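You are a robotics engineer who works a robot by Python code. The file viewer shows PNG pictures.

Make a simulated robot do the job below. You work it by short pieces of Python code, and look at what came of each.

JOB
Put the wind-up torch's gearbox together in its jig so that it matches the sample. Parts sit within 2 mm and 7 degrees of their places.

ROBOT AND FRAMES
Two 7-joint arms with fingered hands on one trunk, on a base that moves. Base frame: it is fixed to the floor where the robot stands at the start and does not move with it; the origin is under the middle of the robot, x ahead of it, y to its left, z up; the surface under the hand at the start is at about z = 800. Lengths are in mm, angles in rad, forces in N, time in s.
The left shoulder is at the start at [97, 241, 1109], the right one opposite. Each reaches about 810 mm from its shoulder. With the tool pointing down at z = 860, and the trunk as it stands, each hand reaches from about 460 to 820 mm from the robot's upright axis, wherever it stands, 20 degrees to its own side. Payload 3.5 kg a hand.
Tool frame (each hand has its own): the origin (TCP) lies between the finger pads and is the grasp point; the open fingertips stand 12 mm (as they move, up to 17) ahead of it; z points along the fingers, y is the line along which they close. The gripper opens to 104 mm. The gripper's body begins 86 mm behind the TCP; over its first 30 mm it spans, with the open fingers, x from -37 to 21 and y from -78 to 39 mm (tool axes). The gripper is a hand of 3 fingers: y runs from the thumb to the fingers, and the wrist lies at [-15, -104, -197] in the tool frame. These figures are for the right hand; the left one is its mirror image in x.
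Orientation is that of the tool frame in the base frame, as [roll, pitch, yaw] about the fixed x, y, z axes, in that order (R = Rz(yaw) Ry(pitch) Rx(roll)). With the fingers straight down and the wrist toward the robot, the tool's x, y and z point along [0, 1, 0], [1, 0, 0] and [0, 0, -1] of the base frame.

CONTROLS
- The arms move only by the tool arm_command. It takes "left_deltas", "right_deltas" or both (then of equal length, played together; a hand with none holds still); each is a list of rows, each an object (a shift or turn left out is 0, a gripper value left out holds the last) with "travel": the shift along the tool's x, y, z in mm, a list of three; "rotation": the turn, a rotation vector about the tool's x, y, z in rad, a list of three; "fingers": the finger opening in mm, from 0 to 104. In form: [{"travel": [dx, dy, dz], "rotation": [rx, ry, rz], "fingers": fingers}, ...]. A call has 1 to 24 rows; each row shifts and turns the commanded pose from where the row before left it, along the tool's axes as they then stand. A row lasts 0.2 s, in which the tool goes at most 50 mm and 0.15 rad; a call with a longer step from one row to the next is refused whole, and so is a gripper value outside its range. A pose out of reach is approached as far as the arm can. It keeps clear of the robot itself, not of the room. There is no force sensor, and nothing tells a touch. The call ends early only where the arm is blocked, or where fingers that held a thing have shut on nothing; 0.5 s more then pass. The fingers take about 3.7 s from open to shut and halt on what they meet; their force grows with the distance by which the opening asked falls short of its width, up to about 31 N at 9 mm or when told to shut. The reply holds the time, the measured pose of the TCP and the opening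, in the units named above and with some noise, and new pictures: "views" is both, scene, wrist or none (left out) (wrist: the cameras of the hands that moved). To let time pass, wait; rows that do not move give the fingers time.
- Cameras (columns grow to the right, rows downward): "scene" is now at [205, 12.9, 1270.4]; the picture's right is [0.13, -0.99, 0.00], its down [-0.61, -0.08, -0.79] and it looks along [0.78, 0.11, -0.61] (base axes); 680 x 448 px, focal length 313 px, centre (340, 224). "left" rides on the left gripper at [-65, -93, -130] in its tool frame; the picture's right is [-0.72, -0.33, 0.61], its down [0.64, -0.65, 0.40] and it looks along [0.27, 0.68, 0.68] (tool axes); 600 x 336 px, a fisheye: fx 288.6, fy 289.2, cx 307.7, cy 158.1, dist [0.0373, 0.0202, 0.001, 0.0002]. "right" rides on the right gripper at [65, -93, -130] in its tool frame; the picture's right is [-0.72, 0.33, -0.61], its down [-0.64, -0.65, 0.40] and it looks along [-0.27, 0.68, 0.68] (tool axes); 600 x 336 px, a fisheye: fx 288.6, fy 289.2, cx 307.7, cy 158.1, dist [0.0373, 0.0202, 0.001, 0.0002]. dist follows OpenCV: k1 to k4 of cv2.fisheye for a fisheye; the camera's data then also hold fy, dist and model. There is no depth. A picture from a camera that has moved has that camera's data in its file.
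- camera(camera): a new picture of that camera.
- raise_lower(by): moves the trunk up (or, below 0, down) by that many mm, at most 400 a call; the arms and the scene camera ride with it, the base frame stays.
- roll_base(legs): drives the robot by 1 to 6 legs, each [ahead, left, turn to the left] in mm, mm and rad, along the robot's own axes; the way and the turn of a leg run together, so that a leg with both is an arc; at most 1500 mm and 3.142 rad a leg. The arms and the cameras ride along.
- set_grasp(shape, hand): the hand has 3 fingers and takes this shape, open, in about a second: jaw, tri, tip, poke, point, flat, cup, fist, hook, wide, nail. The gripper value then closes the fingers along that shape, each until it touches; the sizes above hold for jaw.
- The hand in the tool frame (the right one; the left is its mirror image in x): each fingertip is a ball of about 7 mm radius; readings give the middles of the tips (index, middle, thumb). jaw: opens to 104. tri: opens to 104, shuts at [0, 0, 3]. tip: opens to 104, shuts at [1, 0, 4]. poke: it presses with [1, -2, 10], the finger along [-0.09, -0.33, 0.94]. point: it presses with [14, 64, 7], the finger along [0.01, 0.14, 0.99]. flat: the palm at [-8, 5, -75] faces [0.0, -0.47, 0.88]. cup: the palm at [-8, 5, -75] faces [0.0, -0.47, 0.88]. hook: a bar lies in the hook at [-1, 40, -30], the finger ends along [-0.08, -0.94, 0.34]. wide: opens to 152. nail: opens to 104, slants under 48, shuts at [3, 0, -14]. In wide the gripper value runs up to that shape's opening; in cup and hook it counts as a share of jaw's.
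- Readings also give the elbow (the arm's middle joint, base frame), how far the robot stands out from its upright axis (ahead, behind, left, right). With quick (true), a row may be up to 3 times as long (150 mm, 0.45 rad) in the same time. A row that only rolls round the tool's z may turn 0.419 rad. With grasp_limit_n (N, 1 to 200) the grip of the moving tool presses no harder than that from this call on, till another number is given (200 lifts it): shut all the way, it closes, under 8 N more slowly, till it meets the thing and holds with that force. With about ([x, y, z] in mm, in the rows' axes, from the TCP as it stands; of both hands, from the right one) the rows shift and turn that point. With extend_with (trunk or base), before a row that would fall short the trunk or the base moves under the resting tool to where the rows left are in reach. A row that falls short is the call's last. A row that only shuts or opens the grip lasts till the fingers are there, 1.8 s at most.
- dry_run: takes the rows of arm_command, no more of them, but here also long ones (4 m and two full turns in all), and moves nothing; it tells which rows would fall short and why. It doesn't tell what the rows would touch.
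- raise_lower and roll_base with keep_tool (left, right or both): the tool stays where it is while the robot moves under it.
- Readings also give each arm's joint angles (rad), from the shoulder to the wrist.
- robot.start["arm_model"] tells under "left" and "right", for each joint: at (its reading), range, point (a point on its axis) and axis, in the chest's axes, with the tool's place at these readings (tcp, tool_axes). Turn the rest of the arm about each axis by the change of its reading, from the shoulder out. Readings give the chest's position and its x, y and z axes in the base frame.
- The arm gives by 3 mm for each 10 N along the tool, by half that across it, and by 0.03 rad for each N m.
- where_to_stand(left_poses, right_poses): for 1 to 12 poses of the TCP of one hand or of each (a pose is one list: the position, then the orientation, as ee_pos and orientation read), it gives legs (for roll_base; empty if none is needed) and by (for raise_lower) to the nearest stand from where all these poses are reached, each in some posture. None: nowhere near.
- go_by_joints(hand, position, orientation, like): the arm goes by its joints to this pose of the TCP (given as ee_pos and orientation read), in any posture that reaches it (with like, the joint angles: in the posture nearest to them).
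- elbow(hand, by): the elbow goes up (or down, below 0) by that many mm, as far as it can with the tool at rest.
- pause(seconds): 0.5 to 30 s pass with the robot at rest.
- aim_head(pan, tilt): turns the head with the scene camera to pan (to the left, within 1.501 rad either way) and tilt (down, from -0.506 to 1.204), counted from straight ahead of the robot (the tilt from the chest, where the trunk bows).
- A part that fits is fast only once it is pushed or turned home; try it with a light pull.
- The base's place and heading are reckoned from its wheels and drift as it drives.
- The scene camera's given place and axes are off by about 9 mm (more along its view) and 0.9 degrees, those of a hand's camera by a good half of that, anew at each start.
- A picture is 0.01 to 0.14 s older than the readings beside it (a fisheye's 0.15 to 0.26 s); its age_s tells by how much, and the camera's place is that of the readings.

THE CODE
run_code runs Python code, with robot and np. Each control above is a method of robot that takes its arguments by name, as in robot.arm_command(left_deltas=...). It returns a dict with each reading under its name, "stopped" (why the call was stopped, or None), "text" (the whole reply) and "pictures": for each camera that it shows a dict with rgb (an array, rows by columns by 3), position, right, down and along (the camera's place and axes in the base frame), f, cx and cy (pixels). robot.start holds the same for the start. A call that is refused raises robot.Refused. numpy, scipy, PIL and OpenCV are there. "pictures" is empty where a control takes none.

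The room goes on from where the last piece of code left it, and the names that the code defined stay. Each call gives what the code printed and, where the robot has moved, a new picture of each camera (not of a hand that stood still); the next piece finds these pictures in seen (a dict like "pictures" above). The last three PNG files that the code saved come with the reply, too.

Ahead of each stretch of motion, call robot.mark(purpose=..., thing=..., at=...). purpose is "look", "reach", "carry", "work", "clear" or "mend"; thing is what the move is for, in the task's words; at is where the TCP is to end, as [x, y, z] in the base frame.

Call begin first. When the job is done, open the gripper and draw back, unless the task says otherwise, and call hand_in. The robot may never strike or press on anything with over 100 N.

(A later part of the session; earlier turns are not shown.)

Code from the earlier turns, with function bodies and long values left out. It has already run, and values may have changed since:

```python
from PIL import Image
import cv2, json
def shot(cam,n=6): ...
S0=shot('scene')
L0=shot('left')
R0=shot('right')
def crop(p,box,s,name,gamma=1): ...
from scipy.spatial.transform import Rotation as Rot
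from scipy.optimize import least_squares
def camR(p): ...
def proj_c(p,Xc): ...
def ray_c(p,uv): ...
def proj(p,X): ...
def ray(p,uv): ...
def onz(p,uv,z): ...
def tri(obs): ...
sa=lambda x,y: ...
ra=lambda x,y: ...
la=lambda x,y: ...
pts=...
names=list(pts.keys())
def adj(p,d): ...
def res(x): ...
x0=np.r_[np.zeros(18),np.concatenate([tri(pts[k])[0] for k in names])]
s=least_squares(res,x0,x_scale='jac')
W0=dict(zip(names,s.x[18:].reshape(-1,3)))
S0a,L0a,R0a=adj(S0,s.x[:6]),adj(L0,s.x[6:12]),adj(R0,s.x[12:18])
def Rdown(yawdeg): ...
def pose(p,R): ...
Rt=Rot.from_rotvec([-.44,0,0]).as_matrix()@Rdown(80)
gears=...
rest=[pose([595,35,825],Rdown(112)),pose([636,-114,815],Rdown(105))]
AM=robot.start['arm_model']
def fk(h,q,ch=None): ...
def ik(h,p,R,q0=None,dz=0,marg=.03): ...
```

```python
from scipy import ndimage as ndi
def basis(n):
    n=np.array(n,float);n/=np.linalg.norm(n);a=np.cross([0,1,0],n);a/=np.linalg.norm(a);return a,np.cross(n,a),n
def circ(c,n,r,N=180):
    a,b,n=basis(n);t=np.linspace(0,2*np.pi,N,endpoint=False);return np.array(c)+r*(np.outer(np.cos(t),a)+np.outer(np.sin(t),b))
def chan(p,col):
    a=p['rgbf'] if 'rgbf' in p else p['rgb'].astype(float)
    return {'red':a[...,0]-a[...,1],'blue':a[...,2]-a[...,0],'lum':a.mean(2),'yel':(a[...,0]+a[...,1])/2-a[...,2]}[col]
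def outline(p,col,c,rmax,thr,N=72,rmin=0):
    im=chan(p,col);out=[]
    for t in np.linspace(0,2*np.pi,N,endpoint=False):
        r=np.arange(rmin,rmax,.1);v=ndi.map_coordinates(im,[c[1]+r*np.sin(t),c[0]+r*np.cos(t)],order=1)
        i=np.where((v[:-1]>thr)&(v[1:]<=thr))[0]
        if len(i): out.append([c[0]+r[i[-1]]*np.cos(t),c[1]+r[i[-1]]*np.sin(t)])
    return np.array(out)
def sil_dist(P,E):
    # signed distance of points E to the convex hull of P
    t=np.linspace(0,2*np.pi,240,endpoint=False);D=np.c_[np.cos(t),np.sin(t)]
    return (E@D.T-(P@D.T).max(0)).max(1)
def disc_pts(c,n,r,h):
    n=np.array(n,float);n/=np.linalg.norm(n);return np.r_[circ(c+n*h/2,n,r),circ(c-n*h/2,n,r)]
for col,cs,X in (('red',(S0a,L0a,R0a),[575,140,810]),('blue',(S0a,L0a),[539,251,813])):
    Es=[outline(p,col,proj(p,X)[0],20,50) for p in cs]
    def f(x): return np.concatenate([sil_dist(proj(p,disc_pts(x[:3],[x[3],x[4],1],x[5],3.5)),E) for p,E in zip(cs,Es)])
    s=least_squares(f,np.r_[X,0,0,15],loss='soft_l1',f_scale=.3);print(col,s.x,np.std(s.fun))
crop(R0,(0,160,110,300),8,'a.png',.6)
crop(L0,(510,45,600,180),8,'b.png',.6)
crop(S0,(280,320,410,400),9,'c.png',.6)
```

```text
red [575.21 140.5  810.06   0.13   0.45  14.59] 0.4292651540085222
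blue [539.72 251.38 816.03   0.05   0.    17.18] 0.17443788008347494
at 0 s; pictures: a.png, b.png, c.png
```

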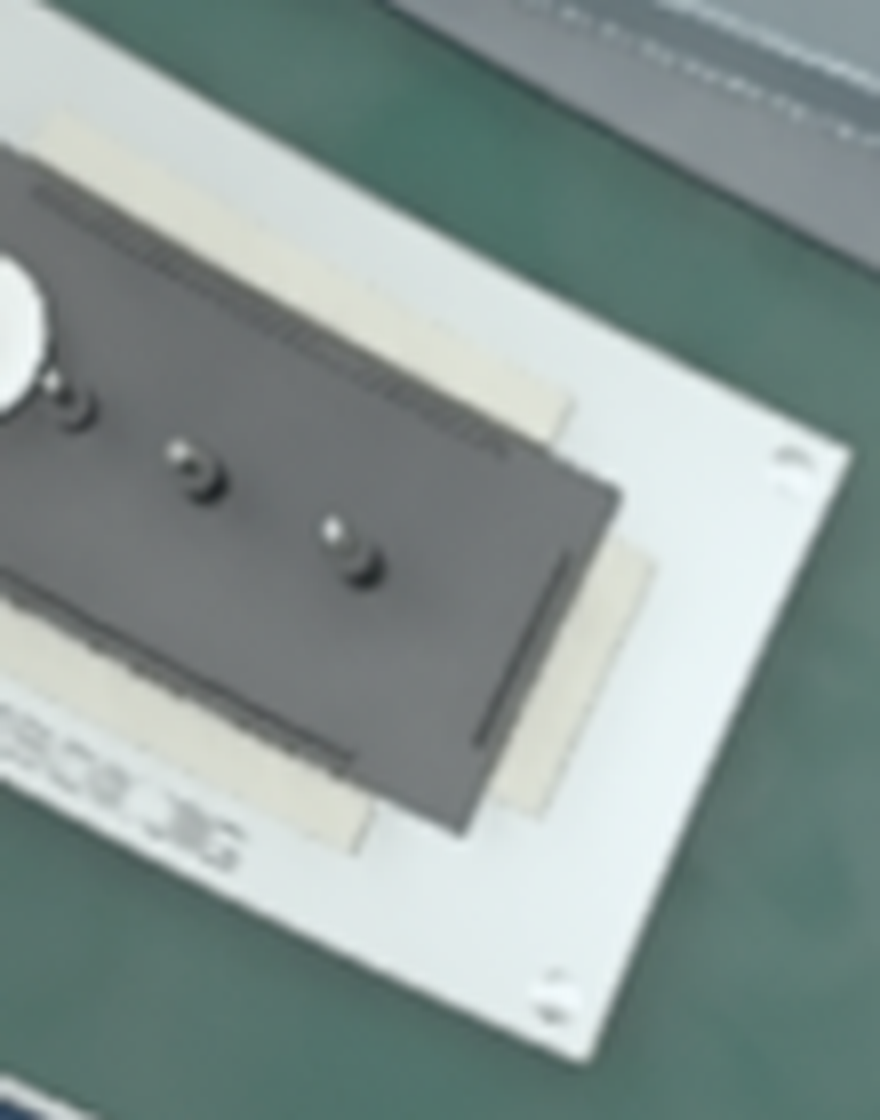

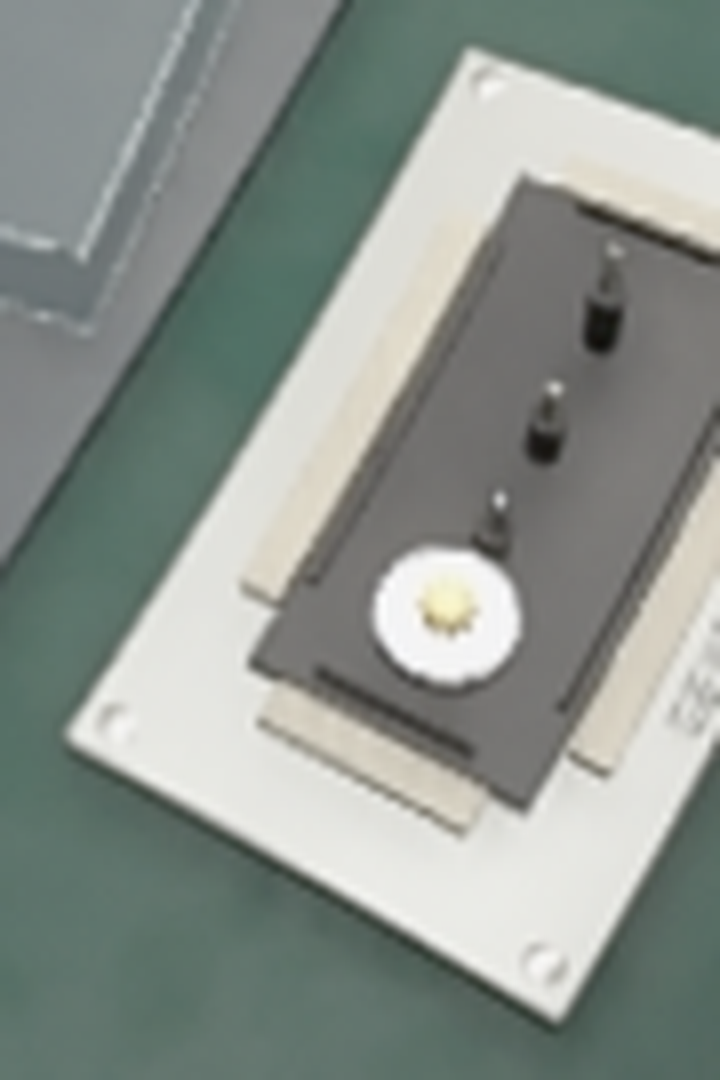

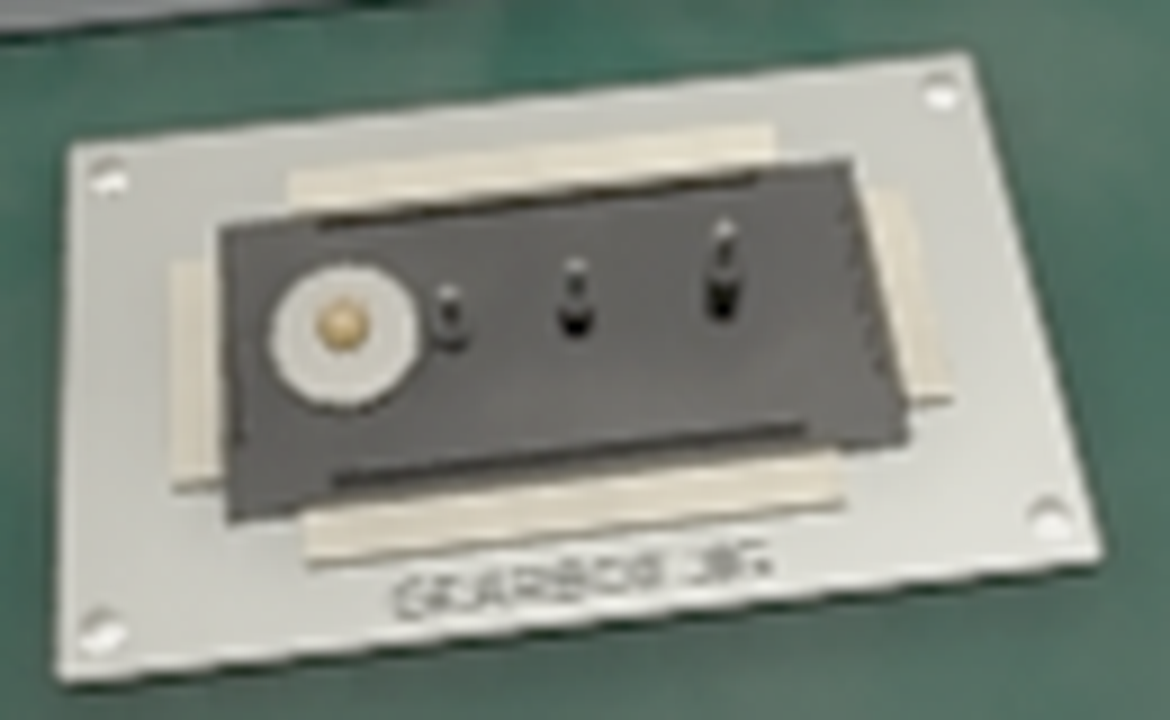

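```python
from scipy.spatial.transform import Slerp
last=dict(robot.start); LOG=[]
def cur(h): return np.array(last[h+'_ee_pos'],float),Rot.from_euler('xyz',last[h+'_orientation']).as_matrix()
def rows_from(p0,R0,poses):
    rows=[]
    for p,R,g in poses:
        r={'travel':[float(v) for v in R0.T@(p-p0)],'rotation':[float(v) for v in Rot.from_matrix(R0.T@R).as_rotvec()]}
        if g is not None: r['fingers']=float(g)
        rows.append(r);p0,R0=p,R
    return rows
def path(h,p1,R1=None,g=None,via=(),step=30,rstep=.09,ease=True,n=None):
    p0,R0=cur(h);R1=R0 if R1 is None else R1
    C=np.array([p0,*via,p1],float)
    tt=np.linspace(0,1,400);B=np.repeat(C[None],400,0)
    while B.shape[1]>1: B=B[:,:-1]*(1-tt)[:,None,None]+B[:,1:]*tt[:,None,None]
    B=B[:,0];sl=np.r_[0,np.cumsum(np.linalg.norm(np.diff(B,axis=0),axis=1))]
    rv=Rot.from_matrix(R0.T@R1).as_rotvec()
    n=n or int(max(1,np.ceil(sl[-1]/step),np.ceil(np.linalg.norm(rv)/rstep)))
    u=np.arange(1,n+1)/n
    if ease: u=.3*u+.7*(3*u**2-2*u**3)
    ps=[(np.array([np.interp(v*sl[-1],sl,B[:,i]) for i in range(3)]),R0@Rot.from_rotvec(rv*v).as_matrix(),g) for v in u]
    return rows_from(p0,R0,ps)
def upd(r):
    last.update({k:v for k,v in r.items() if k!='pictures'});LOG.append({k:v for k,v in r.items() if k!='pictures'})
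def send(h,rows,**kw):
    r=robot.arm_command(**{h+'_deltas':rows},**kw);upd(r)
    print('t',r['t'],h,r[h+'_ee_pos'],r[h+'_orientation'],'w',r[h+'_gripper_width'],'stop',r['stopped']);return r
def go(h,p1,R1=None,g=None,via=(),step=30,rstep=.09,n=None,ease=True,**kw):
    return send(h,path(h,np.array(p1,float),R1,g,via,step,rstep,ease,n),**kw)
V={}
def snap(name,cam,n=6):
    p=shot(cam,n);p['state']=dict(last);p['cam']=cam;V[name]=p;return p
for nm,p,c in(('L0',L0,'left'),('R0',R0,'right'),('S0',S0,'scene')): p['state']=dict(last);p['cam']=c;V[nm]=p
def Rtilt(n,yaw):
    n=np.array(n,float);n/=np.linalg.norm(n);ax=np.cross([0,0,1],n);a=np.arcsin(np.linalg.norm(ax))
    return Rot.from_rotvec(ax/max(np.linalg.norm(ax),1e-9)*a).as_matrix()@Rdown(yaw)
nred=np.array([.13,.45,1]);nred/=np.linalg.norm(nred);cred=np.array([575.2,140.5,810])
Rg=Rtilt(nred,74);pre=cred+nred*70
print(robot.dry_run(left_deltas=path('left',pre,Rg,48))['text'])
p0,Ra=cur('left');rv=Rot.from_matrix(Ra.T@Rg).as_rotvec()
robot.mark(purpose='reach',thing='red gear',at=[float(v) for v in cred])
r=go('left',p0+(pre-p0)*.62,Ra@Rot.from_rotvec(rv*.25).as_matrix(),g=60);print(r['text'])
snap('L1','left')
crop(V['L1'],(300,0,600,336),3.5,'a.png',.8)
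```

```text
every row is in reach
left fingertips at the last pose, as now bent (base frame): [[637.0, 146.0, 873.0], [642.0, 160.0, 864.0], [526.0, 184.0, 871.0]]
t 1.9 left [522.6, 232.9, 948.0] [-3.128, 0.107, 1.506] w 59.7 stop None
t: 1.9
left_ee_pos: [522.6, 232.9, 948.0]
left_orientation: [-3.128, 0.107, 1.506]
left_gripper_width: 59.7
left_shape: jaw
left_fingertips: [[-7.0, 36.6, 3.0], [11.0, 37.4, 4.0], [0.4, -36.9, 3.1]]
left_joint angles: [1.121, 0.883, -0.611, 2.133, 0.97, -1.634, 0.836]
left_elbow: [273.1, 462.3, 1000.6]
right_ee_pos: [561.1, -130.7, 1040.4]
right_orientation: [-3.141, 0.001, 1.571]
right_gripper_width: 103.6
right_shape: jaw
right_fingertips: [[6.3, 57.5, 3.7], [-11.0, 59.4, 4.3], [-0.4, -58.9, 2.4]]
right_joint angles: [1.517, 0.403, -0.761, 1.855, 0.794, -2.009, 0.915]
right_elbow: [378.0, -341.3, 1055.2]
left joints allow a turn about the tool's z of: [3.491, -2.269]
trunk travel left (down, up): [-207.0, 547.0]
robot x, y, heading: [0.2, -1.9, 0.002]
stands out: [637.0, 240.0, 540.0, 412.0]
chest position: [75.9, -0.4, 1114.1]
chest axes: [[0.9771, 0.0, -0.2129], [0.0, 1.0, 0.0], [0.2129, 0.0, 0.9771]]
head pan, tilt: [0.134, 0.658]
at 2 s; pictures: scene, left, a.png
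```

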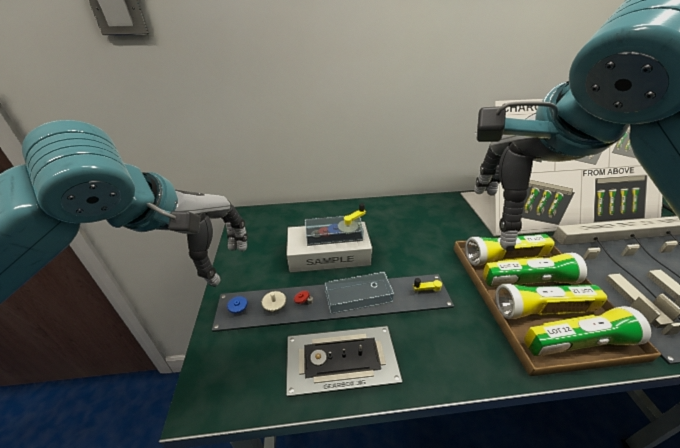

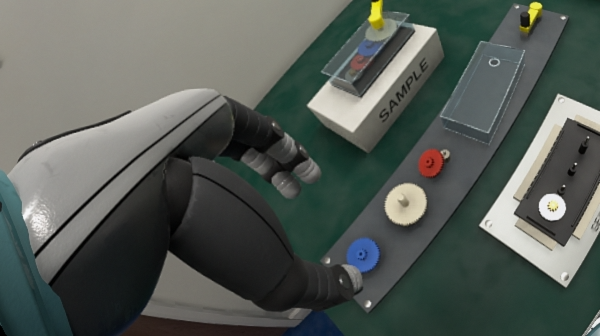

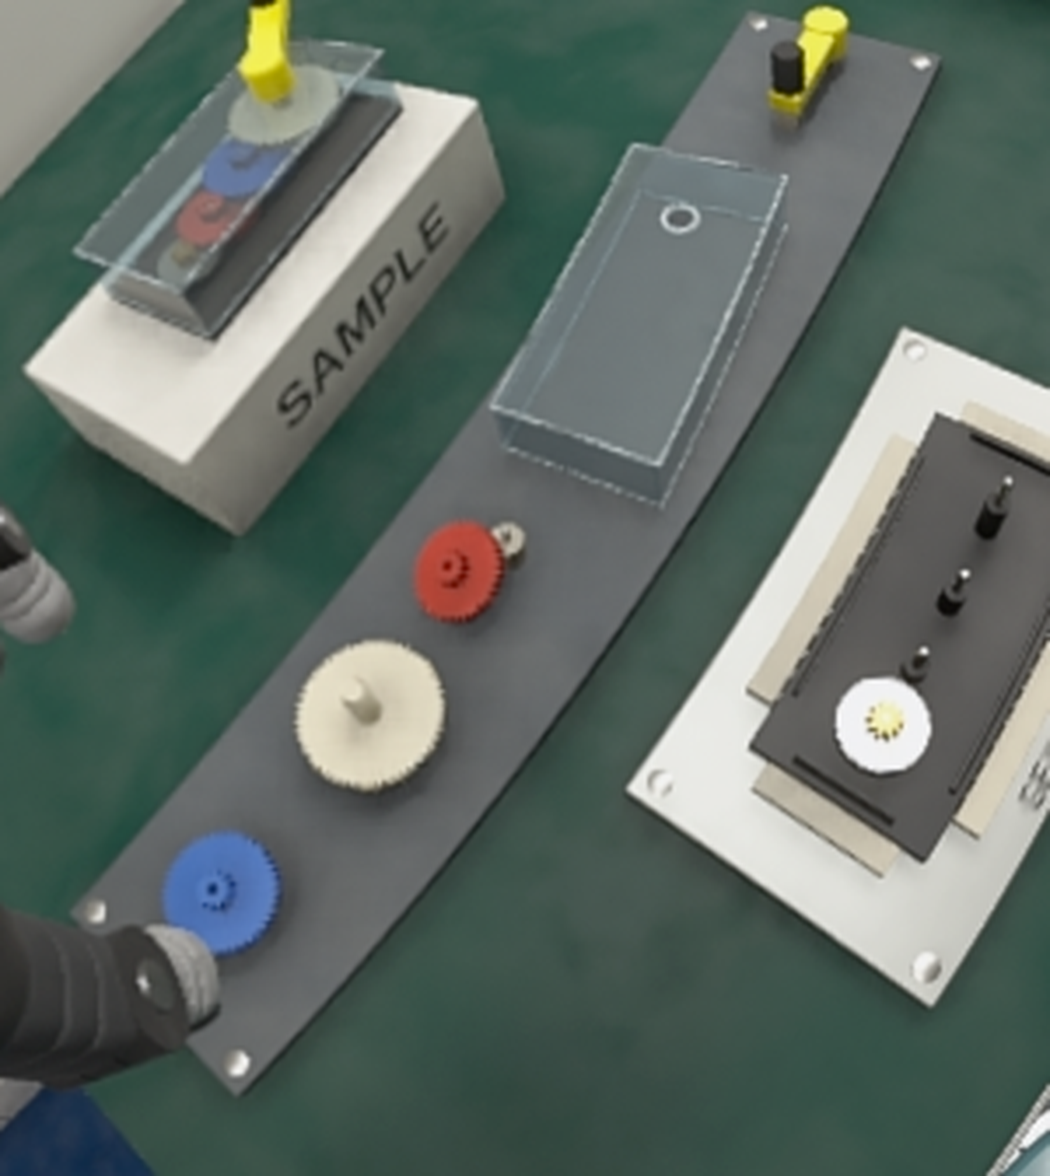

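```python
r=go('left',cred+nred*60,Rg,g=44)
snap('L2','left')
crop(V['L2'],(260,0,600,336),3.5,'a.png',.8)
for k in ('L0','L1','L2'):
    p=V[k];st=p['state'];R=Rot.from_euler('xyz',st['left_orientation']).as_matrix()
    print(k,R.T@(p['position']-st['left_ee_pos']),Rot.from_matrix(R.T@camR(p)).as_rotvec()*57.3,np.std([q for q in [p['position']]],0))
print(last['left_fingertips'],last['chest position'])
```

```text
t 3.4 left [583.8, 167.1, 865.4] [3.139, 0.437, 1.289] w 44.5 stop None
L0 [ -66.68  -93.74 -128.16] [ -38.79  -47.95 -134.35] [0. 0. 0.]
L1 [ -66.19  -92.69 -129.03] [ -39.03  -47.97 -134.31] [0. 0. 0.]
L2 [ -66.03  -92.81 -128.55] [ -38.85  -47.9  -134.35] [0. 0. 0.]
[[-5.3, 29.3, 3.8], [12.1, 29.9, 4.0], [-0.1, -30.3, 3.3]] [75.9, -0.4, 1114.1]
at 3 s; pictures: scene, left, a.png
```

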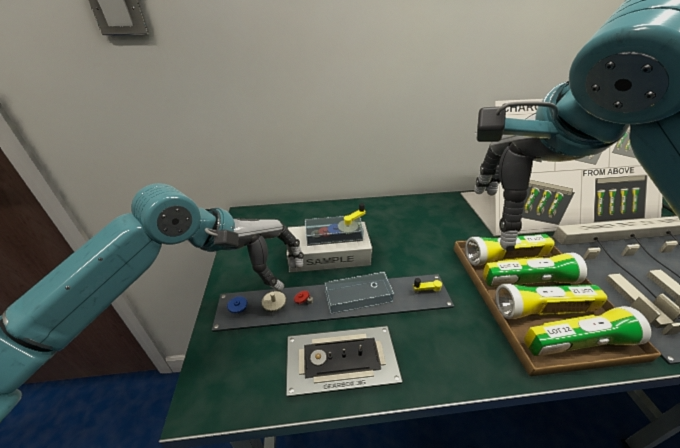

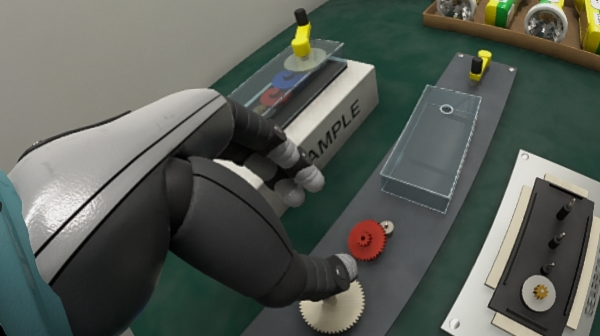

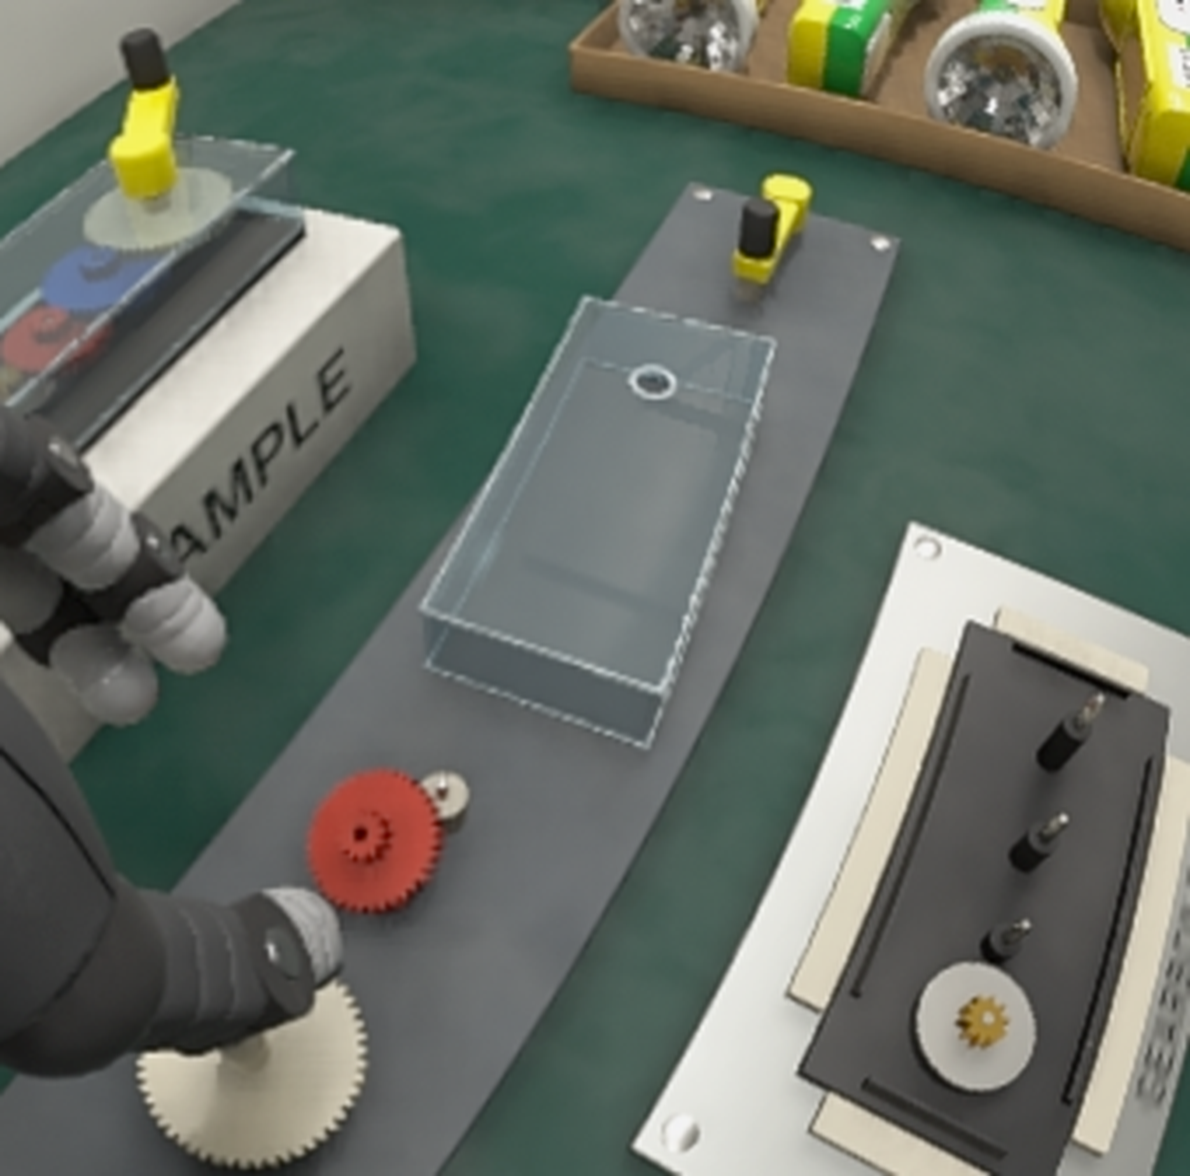

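```python
crop(V['L2'],(335,205,410,275),14,'a.png',.8)
crop(V['L2'],(505,185,600,320),9,'b.png',.6)
crop(V['L1'],(375,140,460,235),12,'c.png',1.3)
ps=[robot.camera(camera='left') for i in range(3)]
for q in ps: print(q.keys(),q['pictures']['left']['position'],list(q['pictures']['left']['right']))
print(seen['left']['position'],list(seen['left']['right']))
```

```text
dict_keys(['stopped', 'text', 'taken', 'pictures']) [ 492.8  187.7 1009.6] [np.float64(-0.5658), np.float64(-0.785), np.float64(-0.2524)]
dict_keys(['stopped', 'text', 'taken', 'pictures']) [ 492.8  187.7 1009.6] [np.float64(-0.5658), np.float64(-0.785), np.float64(-0.2524)]
dict_keys(['stopped', 'text', 'taken', 'pictures']) [ 492.8  187.7 1009.6] [np.float64(-0.5658), np.float64(-0.785), np.float64(-0.2524)]
[ 492.8  187.7 1009.6] [np.float64(-0.5658), np.float64(-0.785), np.float64(-0.2524)]
at 3 s; pictures: a.png, b.png, c.png
```

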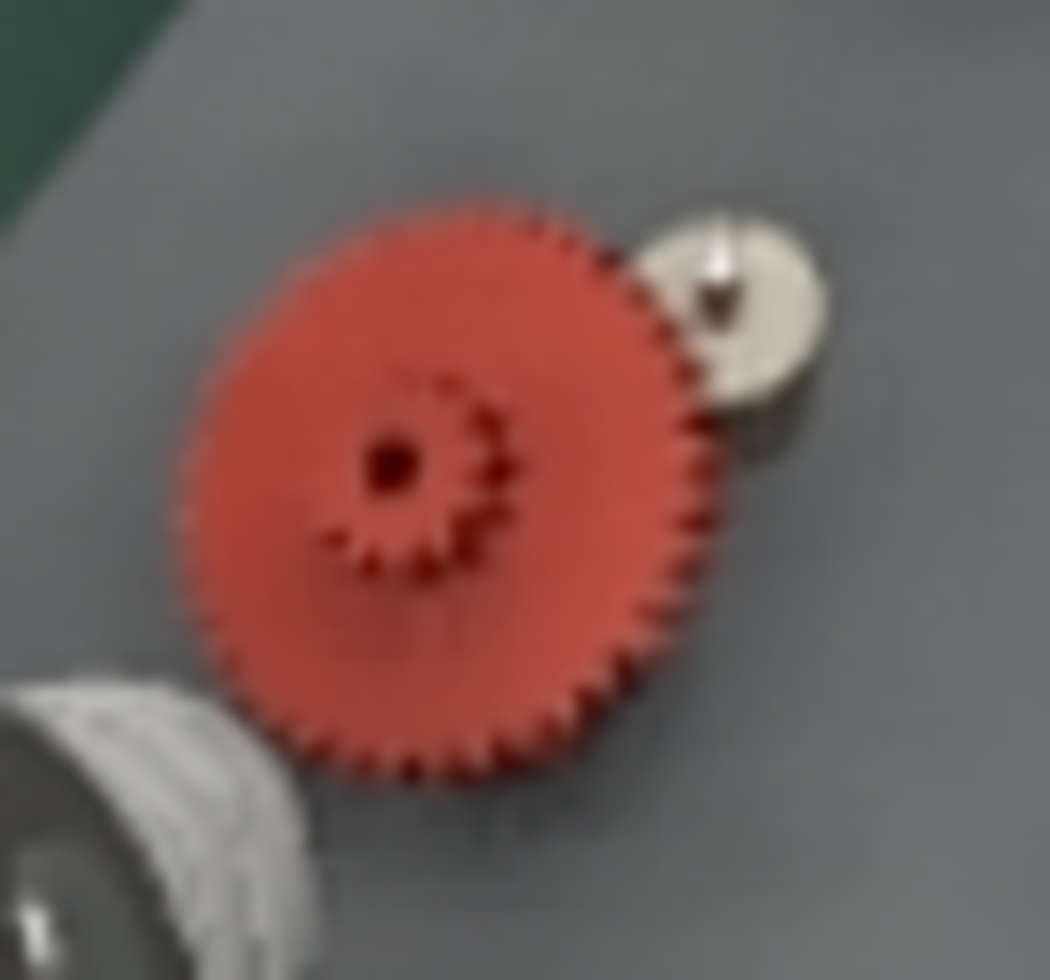

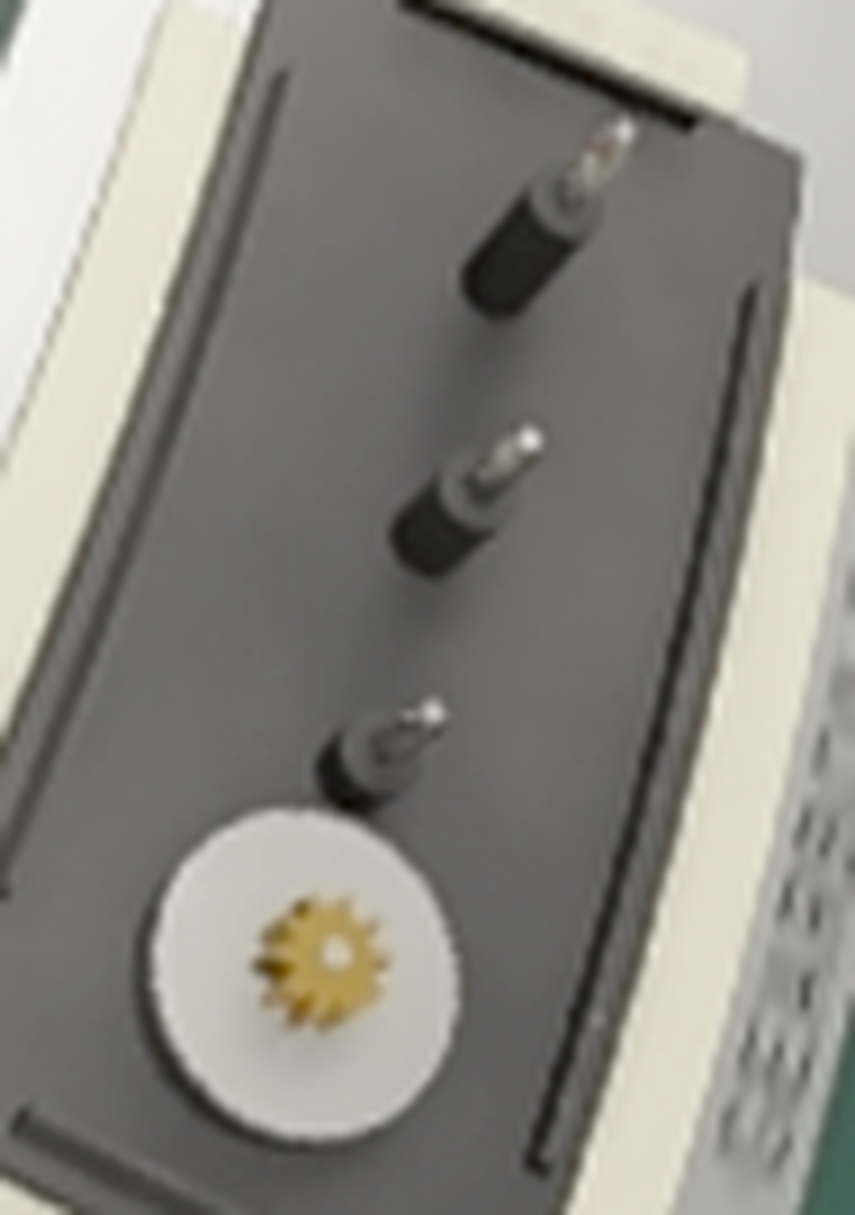

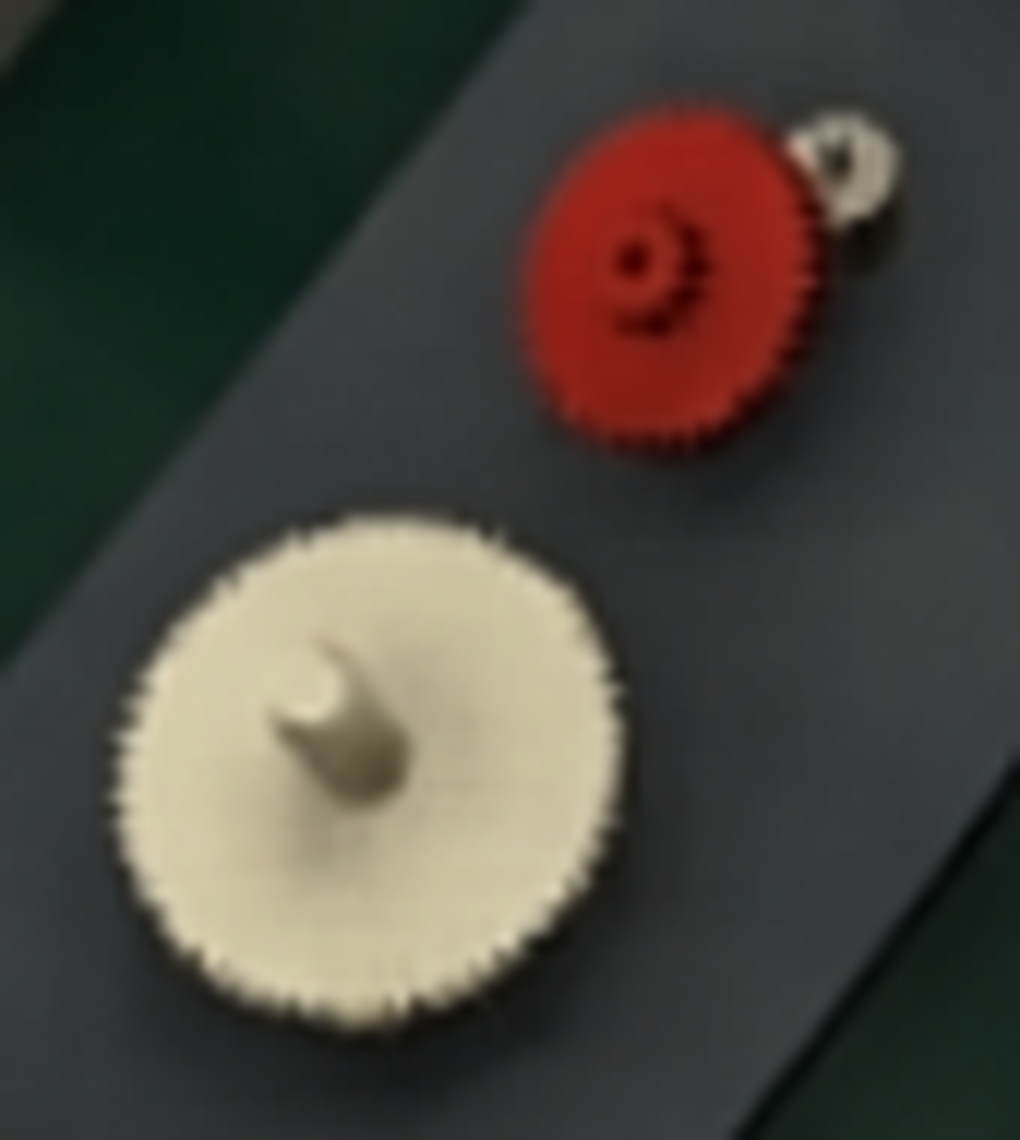

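```python
l1=lambda x,y:np.array([300+x/3.5,y/3.5]); l2=lambda x,y:np.array([260+x/3.5,y/3.5])
OB={k:[({id(S0):'S0',id(L0):'L0',id(R0):'R0'}[id(p)],uv-.5) for p,uv in o] for k,o in pts.items()}
def ob(k,v,uv): OB.setdefault(k,[]).append((v,np.array(uv)-.5))
for k,xy in dict(sFL=(95,911),sNL=(237,1062),sFR=(758,22),sNR=(921,62),jFL=(659,782),jNL=(927,967),jFR=(914,349),hole=(679,218),pin1=(923,651),pin2=(965,574),pin3=(1008,481),blue=(213,889),crankhub=(825,19),knob=(787,51),shub=(265,62)).items(): ob(k,'L1',l1(*xy))
ob('red','L1',(375+633/12,140+259/12));ob('cream','L1',(375+305/12,140+682/12))
for k,xy in dict(sFR=(703,193),sNR=(881,243),jFL=(680,1132),jFR=(927,547),hole=(652,382),crankhub=(786,187),knob=(759,208),shub=(141,147),sknob=(140,40)).items(): ob(k,'L2',l2(*xy))
ob('red','L2',(335+392/14,205+465/14))
for k,xy in dict(pin1=(433,711),pin2=(530,438),pin3=(624,128)).items(): ob(k,'L2',(505+xy[0]/9,185+xy[1]/9))
CI={'scene':0,'left':1,'right':2}
def res(x):
    cs={k:adj(p,x[6*CI[p['cam']]:][:6]) for k,p in V.items()}
    X=x[18:].reshape(-1,3); r=[]
    for k,Xi in zip(names,X):
        for v,uv in OB[k]: r.append((proj(cs[v],Xi)[0]-uv)/.3)
    r+=[x[0:3]/8,x[3:6]/.012,x[6:9]/4,x[9:12]/.008,x[12:15]/4,x[15:18]/.008]
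    r.append((X[:4,2]-X[:4,2].mean())/.1); r.append((X[4:8,2]-X[4:8,2].mean())/.1)
    return np.concatenate(r)
x0=np.r_[np.zeros(18),np.concatenate([W0[k] for k in names])]
s=least_squares(res,x0,x_scale='jac',loss='soft_l1'); print(s.cost,len(s.fun)); print(s.x[:18].reshape(3,6)*[1,1,1,57.3,57.3,57.3])
W0=dict(zip(names,s.x[18:].reshape(-1,3)));MT=s.x[:18].reshape(3,6).copy()
def C(v): return adj(V[v],MT[CI[V[v]['cam']]])
for k in names: print(k,W0[k],[(v,np.round(proj(C(v),W0[k])[0]-uv,1).tolist()) for v,uv in OB[k]])
```

```text
78.4043927750404 186
[[-5.44  1.43  2.68  0.71 -0.46  0.56]
 [-5.17  3.15  9.12 -0.25 -0.81  0.19]
 [-1.74 -2.92 -2.78 -0.15 -0.09 -0.31]]
sFL [569.82 301.08 797.31] [('S0', [0.1, -0.4]), ('L0', [-0.8, 0.2]), ('L1', [0.8, 0.1])]
sNL [503.95 284.48 797.31] [('S0', [0.1, 0.0]), ('L0', [-0.8, -0.1]), ('L1', [0.2, 0.1])]
sFR [ 671.22 -110.3   797.33] [('S0', [0.1, -0.1]), ('R0', [0.6, -0.2]), ('L1', [0.4, 0.8]), ('L2', [-0.1, 0.3])]
sNR [ 605.45 -125.85  797.28] [('S0', [0.1, -0.4]), ('R0', [-0.2, -0.3]), ('L1', [0.1, 0.1]), ('L2', [0.2, -0.4])]
jFL [494.9  145.69 797.35] [('S0', [0.0, 0.2]), ('L0', [0.2, -0.1]), ('L1', [0.4, 0.6]), ('L2', [-2.1, -0.2])]
jNL [413.94 125.38 797.32] [('S0', [0.0, -0.1]), ('L0', [0.1, -0.8]), ('L1', [-0.0, 0.4])]
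jFR [533.43  -7.86 797.32] [('S0', [0.2, -0.3]), ('L0', [-0.3, -0.0]), ('R0', [-0.1, -0.0]), ('L1', [0.4, 0.6]), ('L2', [-0.0, -0.2])]
jNR [452.18 -27.71 797.34] [('S0', [0.2, 0.3]), ('R0', [-0.0, -0.3])]
hole [610.53  15.02 822.94] [('S0', [-0.2, -0.0]), ('L0', [-0.1, -0.1]), ('R0', [0.0, 0.1]), ('L1', [0.5, 0.7]), ('L2', [-0.2, -0.3])]
red [579.54 150.23 811.99] [('S0', [-0.7, 0.2]), ('L0', [0.2, -0.2]), ('R0', [-0.0, 0.0]), ('L1', [1.0, 1.1]), ('L2', [-0.9, -0.7])]
redstand [575.46 131.28 808.68] [('S0', [0.3, -0.2]), ('L0', [-0.1, 0.1]), ('R0', [-0.1, 0.1])]
cream [559.58 195.04 830.86] [('S0', [-0.1, -0.1]), ('L0', [-0.3, -0.4]), ('R0', [0.2, -0.1]), ('L1', [0.7, 0.7])]
blue [544.54 259.67 816.77] [('S0', [-0.1, -0.2]), ('L0', [-0.3, 0.0]), ('L1', [0.3, 0.0])]
pin1 [468.88  76.25 816.19] [('S0', [-0.0, 0.2]), ('L0', [-0.5, -0.6]), ('R0', [-0.4, 0.1]), ('L1', [0.5, 0.2]), ('L2', [-0.3, -0.2])]
pin2 [473.98  54.88 820.43] [('S0', [0.0, 0.2]), ('L0', [-0.1, -0.7]), ('R0', [-0.1, -0.1]), ('L1', [0.3, 0.2]), ('L2', [-0.1, -0.0])]
pin3 [480.45  30.14 827.1 ] [('S0', [-0.2, 0.0]), ('L0', [-0.4, -0.5]), ('R0', [-0.0, 0.2]), ('L1', [0.1, 0.4]), ('L2', [-0.1, -0.1])]
mot [464.36  94.57 811.68] [('S0', [0.0, -0.0]), ('L0', [0.0, 0.0])]
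crankhub [ 635.11 -104.27  817.27] [('S0', [-0.4, 0.1]), ('R0', [0.4, -0.0]), ('L1', [-0.1, 0.4]), ('L2', [0.2, -0.3])]
knob [625.08 -64.85 831.35] [('S0', [0.0, -0.1]), ('R0', [0.1, -0.0]), ('L1', [-0.2, 0.8]), ('L2', [0.2, -0.1])]
shub [726.21  78.4  889.29] [('S0', [0.0, 0.2]), ('R0', [-0.0, 0.4]), ('L1', [-0.0, 0.4]), ('L2', [-0.2, -2.0])]
sknob [758.29  52.38 902.5 ] [('S0', [0.1, 0.2]), ('R0', [-0.0, 0.1]), ('L2', [-0.1, -0.1])]
at 3 s; pictures: none, as the robot has not moved
```

```python
VN=list(V.keys())
def runBA(sp,sr,sf,sc,verbose=True):
    nv=len(VN)
    def cams_(x):
        cs={}
        for i,k in enumerate(VN):
            p=V[k];c=CI[p['cam']];q=adj(adj(p,x[6*c:][:6]),x[27+6*i:][:6]);f,a,b=x[18+3*c:][:3]
            q['f']=p['f']*(1+f);q['cx']=p['cx']+a;q['cy']=p['cy']+b
            if 'fy' in p:q['fy']=p['fy']*(1+f)
            cs[k]=q
        return cs
    def res(x):
        cs=cams_(x);X=x[27+6*nv:].reshape(-1,3); r=[]
        for v in VN:
            I=[(i,uv) for i,k in enumerate(names) for vv,uv in OB[k] if vv==v and k not in('shub',)]
            r.append(((proj(cs[v],X[[i for i,_ in I]])-np.array([u for _,u in I]))/.25).ravel())
        r+=[x[0:3]/8,x[3:6]/.012,x[6:9]/4,x[9:12]/.008,x[12:15]/4,x[15:18]/.008,(x[18:27].reshape(3,3)/[sf,sc,sc]).ravel(),(x[27:27+6*nv].reshape(-1,6)/([sp]*3+[sr]*3)).ravel()]
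        r.append((X[:4,2]-X[:4,2].mean())/.1); r.append((X[4:8,2]-X[4:8,2].mean())/.1)
        return np.concatenate(r)
    x0=np.r_[np.zeros(27+6*nv),np.concatenate([W0[k] for k in names])]
    s=least_squares(res,x0,x_scale='jac',loss='soft_l1');print('cost',s.cost)
    print(s.x[:18].reshape(3,6)*[1,1,1,57.3,57.3,57.3]);print(s.x[18:27].reshape(3,3)*[100,1,1]);print(s.x[27:27+6*nv].reshape(-1,6)*[1,1,1,57.3,57.3,57.3])
    W=dict(zip(names,s.x[27+6*nv:].reshape(-1,3)));print({k:W[k] for k in('red','pin1','jFL','jFR','sFL','sFR')})
    return cams_(s.x),W
print(VN)
runBA(.5,.003,1e-5,.001);runBA(.01,1e-5,.02,3);cs,W=runBA(.3,.002,.01,2)
for k in names: print(k,W[k],[(v,np.round(proj(cs[v],W[k])[0]-uv,1).tolist()) for v,uv in OB[k]])
```

```text
['L0', 'R0', 'S0', 'L1', 'L2']
cost 28.851523255311456
[[-1.01  0.55  2.37  0.33 -0.33  0.32]
 [-2.15  0.17 10.55 -0.53  0.06 -0.07]
 [ 0.05  1.56 -2.58 -0.28  0.06 -0.43]]
[[ 0.  0.  0.]
 [-0. -0. -0.]
 [ 0. -0. -0.]]
[[-0.07 -0.22 -0.02  0.02 -0.12 -0.02]
 [ 0.    0.02 -0.03 -0.03  0.01 -0.05]
 [-0.    0.    0.01  0.02 -0.02  0.02]
 [ 0.03  0.44 -0.01 -0.15  0.17 -0.07]
 [ 0.02 -0.13  0.09  0.05 -0.01  0.08]]
{'red': array([577.02, 143.58, 811.11]), 'pin1': array([466.37,  69.73, 816.38]), 'jFL': array([491.89, 138.9 , 798.26]), 'jFR': array([530.44, -14.25, 798.26]), 'sFL': array([564.27, 292.29, 798.58]), 'sFR': array([ 666.85, -115.76,  798.6 ])}
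cost 86.19579833139713
[[-6.6  -0.2  -1.99  0.38 -0.22  0.55]
 [-8.28  4.61  8.41  0.17 -0.67  0.05]
 [-1.64 -3.75 -3.08 -0.22 -0.15 -0.31]]
[[ 1.53  1.48  1.1 ]
 [ 1.13 -1.49 -1.19]
 [ 0.59  1.17  1.09]]
[[-0. -0.  0.  0. -0. -0.]
 [-0. -0. -0. -0. -0. -0.]
 [-0. -0. -0.  0. -0.  0.]
 [ 0.  0. -0. -0.  0.  0.]
 [-0. -0.  0.  0. -0. -0.]]
{'red': array([580.69, 151.68, 811.98]), 'pin1': array([470.35,  77.91, 815.51]), 'jFL': array([496.51, 147.18, 796.95]), 'jFR': array([534.83,  -6.12, 796.92]), 'sFL': array([571.08, 301.51, 797.31]), 'sFR': array([ 671.89, -107.82,  797.34])}
cost 29.27420253578647
[[-0.58 -0.39 -0.14  0.16 -0.31  0.28]
 [-2.7   0.57 10.75 -0.32  0.05 -0.23]
 [ 0.25  1.62 -2.7  -0.18 -0.01 -0.45]]
[[ 0.34  0.79  0.32]
 [-0.16 -0.24 -1.91]
 [-0.02 -0.03 -0.56]]
[[-0.05 -0.11  0.02  0.03 -0.14 -0.03]
 [ 0.    0.01 -0.01 -0.01 -0.   -0.02]
 [-0.   -0.   -0.    0.   -0.01  0.01]
 [ 0.06  0.22 -0.05 -0.17  0.15 -0.04]
 [-0.03 -0.07  0.05  0.06  0.    0.06]]
{'red': array([576.66, 144.27, 810.48]), 'pin1': array([465.9 ,  70.06, 815.8 ]), 'jFL': array([491.37, 139.42, 797.65]), 'jFR': array([530.1 , -14.01, 797.64]), 'sFL': array([563.51, 293.2 , 798.  ]), 'sFR': array([ 666.8 , -115.46,  798.01])}
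sFL [563.51 293.2  798.  ] [('S0', [-0.0, -0.1]), ('L0', [-0.1, 0.0]), ('L1', [0.2, 0.0])]
sNL [498.93 276.76 798.  ] [('S0', [0.1, 0.1]), ('L0', [-0.2, -0.2]), ('L1', [0.0, 0.1])]
sFR [ 666.8  -115.46  798.01] [('S0', [0.0, -0.0]), ('R0', [0.2, -0.1]), ('L1', [0.2, 0.1]), ('L2', [-0.1, 0.3])]
sNR [ 601.48 -131.47  797.98] [('S0', [0.1, -0.2]), ('R0', [-0.3, 0.0]), ('L1', [0.0, -0.1]), ('L2', [0.0, -0.1])]
jFL [491.37 139.42 797.65] [('S0', [-0.0, -0.0]), ('L0', [0.3, 0.0]), ('L1', [-0.0, -0.0]), ('L2', [-0.1, -0.0])]
jNL [410.4  118.83 797.64] [('S0', [0.1, -0.1]), ('L0', [0.4, -0.2]), ('L1', [-0.1, 0.1])]
jFR [530.1  -14.01 797.64] [('S0', [0.2, -0.3]), ('L0', [-0.1, 0.3]), ('R0', [-0.1, 0.1]), ('L1', [-0.0, 0.1]), ('L2', [0.0, -0.1])]
jNR [449.16 -33.86 797.66] [('S0', [0.0, 0.3]), ('R0', [0.1, -0.2])]
hole [607.54   9.24 822.31] [('S0', [-0.2, -0.0]), ('L0', [0.0, 0.1]), ('R0', [0.1, -0.0]), ('L1', [0.1, -0.1]), ('L2', [-0.0, 0.1])]
red [576.66 144.27 810.48] [('S0', [-0.6, 0.1]), ('L0', [0.0, -0.1]), ('R0', [0.1, -0.0]), ('L1', [0.0, 0.1]), ('L2', [0.0, -0.0])]
redstand [572.23 125.14 807.7 ] [('S0', [0.4, -0.2]), ('L0', [-0.1, 0.1]), ('R0', [-0.1, 0.1])]
cream [556.22 189.07 829.35] [('S0', [-0.1, -0.0]), ('L0', [-0.2, -0.2]), ('R0', [0.1, -0.0]), ('L1', [0.2, 0.1])]
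blue [539.84 252.84 816.28] [('S0', [-0.1, 0.0]), ('L0', [0.2, 0.1]), ('L1', [-0.1, -0.2])]
pin1 [465.9   70.06 815.8 ] [('S0', [-0.0, 0.2]), ('L0', [-0.4, -0.0]), ('R0', [-0.3, 0.1]), ('L1', [0.1, -0.0]), ('L2', [-0.1, -0.2])]
pin2 [471.    48.7  820.31] [('S0', [0.1, 0.2]), ('L0', [0.1, -0.1]), ('R0', [-0.0, -0.1]), ('L1', [-0.1, -0.1]), ('L2', [0.0, 0.1])]
pin3 [477.52  24.01 827.36] [('S0', [-0.2, -0.1]), ('L0', [-0.1, -0.0]), ('R0', [0.1, 0.2]), ('L1', [-0.0, 0.0]), ('L2', [0.0, -0.0])]
mot [461.5   88.21 811.76] [('S0', [0.1, -0.3]), ('L0', [0.1, 0.2])]
crankhub [ 631.35 -109.69  817.65] [('S0', [-0.4, 0.3]), ('R0', [0.1, 0.0]), ('L1', [-0.1, -0.1]), ('L2', [0.1, -0.0])]
knob [621.7  -70.44 831.49] [('S0', [0.1, -0.0]), ('R0', [0.1, -0.1]), ('L1', [-0.2, 0.0]), ('L2', [0.4, 0.1])]
shub [ 569.18 -321.81 1245.39] [('S0', [448.0, -200.8]), ('R0', [533.1, 212.7]), ('L1', [251.6, -478.8]), ('L2', [313.9, -376.0])]
sknob [756.1   47.3  900.23] [('S0', [0.2, 0.2]), ('R0', [-0.1, 0.1]), ('L2', [-0.2, -0.1])]
at 3 s; pictures: none, as the robot has not moved
```

```python
def eepose(st,h): return np.array(st[h+'_ee_pos'],float),Rot.from_euler('xyz',st[h+'_orientation']).as_matrix()
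for k in ('L0','L1','L2'):
    p=cs[k];st=V[k]['state']
    for nm,(t,R) in (('ee',eepose(st,'left')),('fk',fk('left',st['left_joint angles'],st))):
        Rr=R.T@camR(p)
        if k=='L0' and nm=='ee': Rr0=Rr
        print(k,nm,R.T@(p['position']-t),Rot.from_matrix(Rr0.T@Rr).as_rotvec()*57.3)
def overlay(p,box,s,name,curves=(),dots=(),gamma=.8):
    im=np.array(crop(p,box,s,name,gamma)).copy()
    for c in curves:
        col=(0,255,255)
        if isinstance(c,tuple): c,col=c
        q=((np.array(c)+.5-box[:2])*s*16).astype(np.int32);cv2.polylines(im,[q],False,col,1,cv2.LINE_AA,4)
    for d in dots:
        col=(255,0,255)
        if isinstance(d,tuple): d,col=d
        for q in np.atleast_2d(d): cv2.circle(im,tuple(int(v) for v in (q+.5-box[:2])*s),2,col,-1)
    Image.fromarray(im).save(name)
def tipcurves(p,h='left',r=7):
    t,R=eepose(p['state'],h);out=[]
    for f in p['state'][h+'_fingertips']:
        X=t+R@f;out.append(proj(p,circ(X,X-p['position'],r)))
    return out
overlay(cs['L2'],(250,130,390,300),7,'a.png',tipcurves(cs['L2'])+[(c,(255,255,0)) for c in tipcurves(V['L2'])])
overlay(cs['L0'],(240,110,410,336),5,'b.png',tipcurves(cs['L0'])+[(c,(255,255,0)) for c in tipcurves(V['L0'])])
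overlay(cs['R0'],(210,110,380,336),5,'c.png',tipcurves(cs['R0'],'right')+[(c,(255,255,0)) for c in tipcurves(V['R0'],'right')])
```

```text
L0 ee [ -61.52  -85.77 -122.35] [0. 0. 0.]
L0 fk [ -60.29  -86.32 -123.27] [-0.05 -0.07 -0.06]
L1 ee [ -60.9   -85.02 -123.09] [-0.23  0.11  0.02]
L1 fk [ -60.68  -84.67 -122.83] [-0.28  0.23  0.01]
L2 ee [ -60.85  -84.86 -122.7 ] [-0.01  0.12  0.11]
L2 fk [ -59.13  -84.76 -122.44] [-0.07  0.02  0.01]
at 3 s; pictures: a.png, b.png, c.png
```

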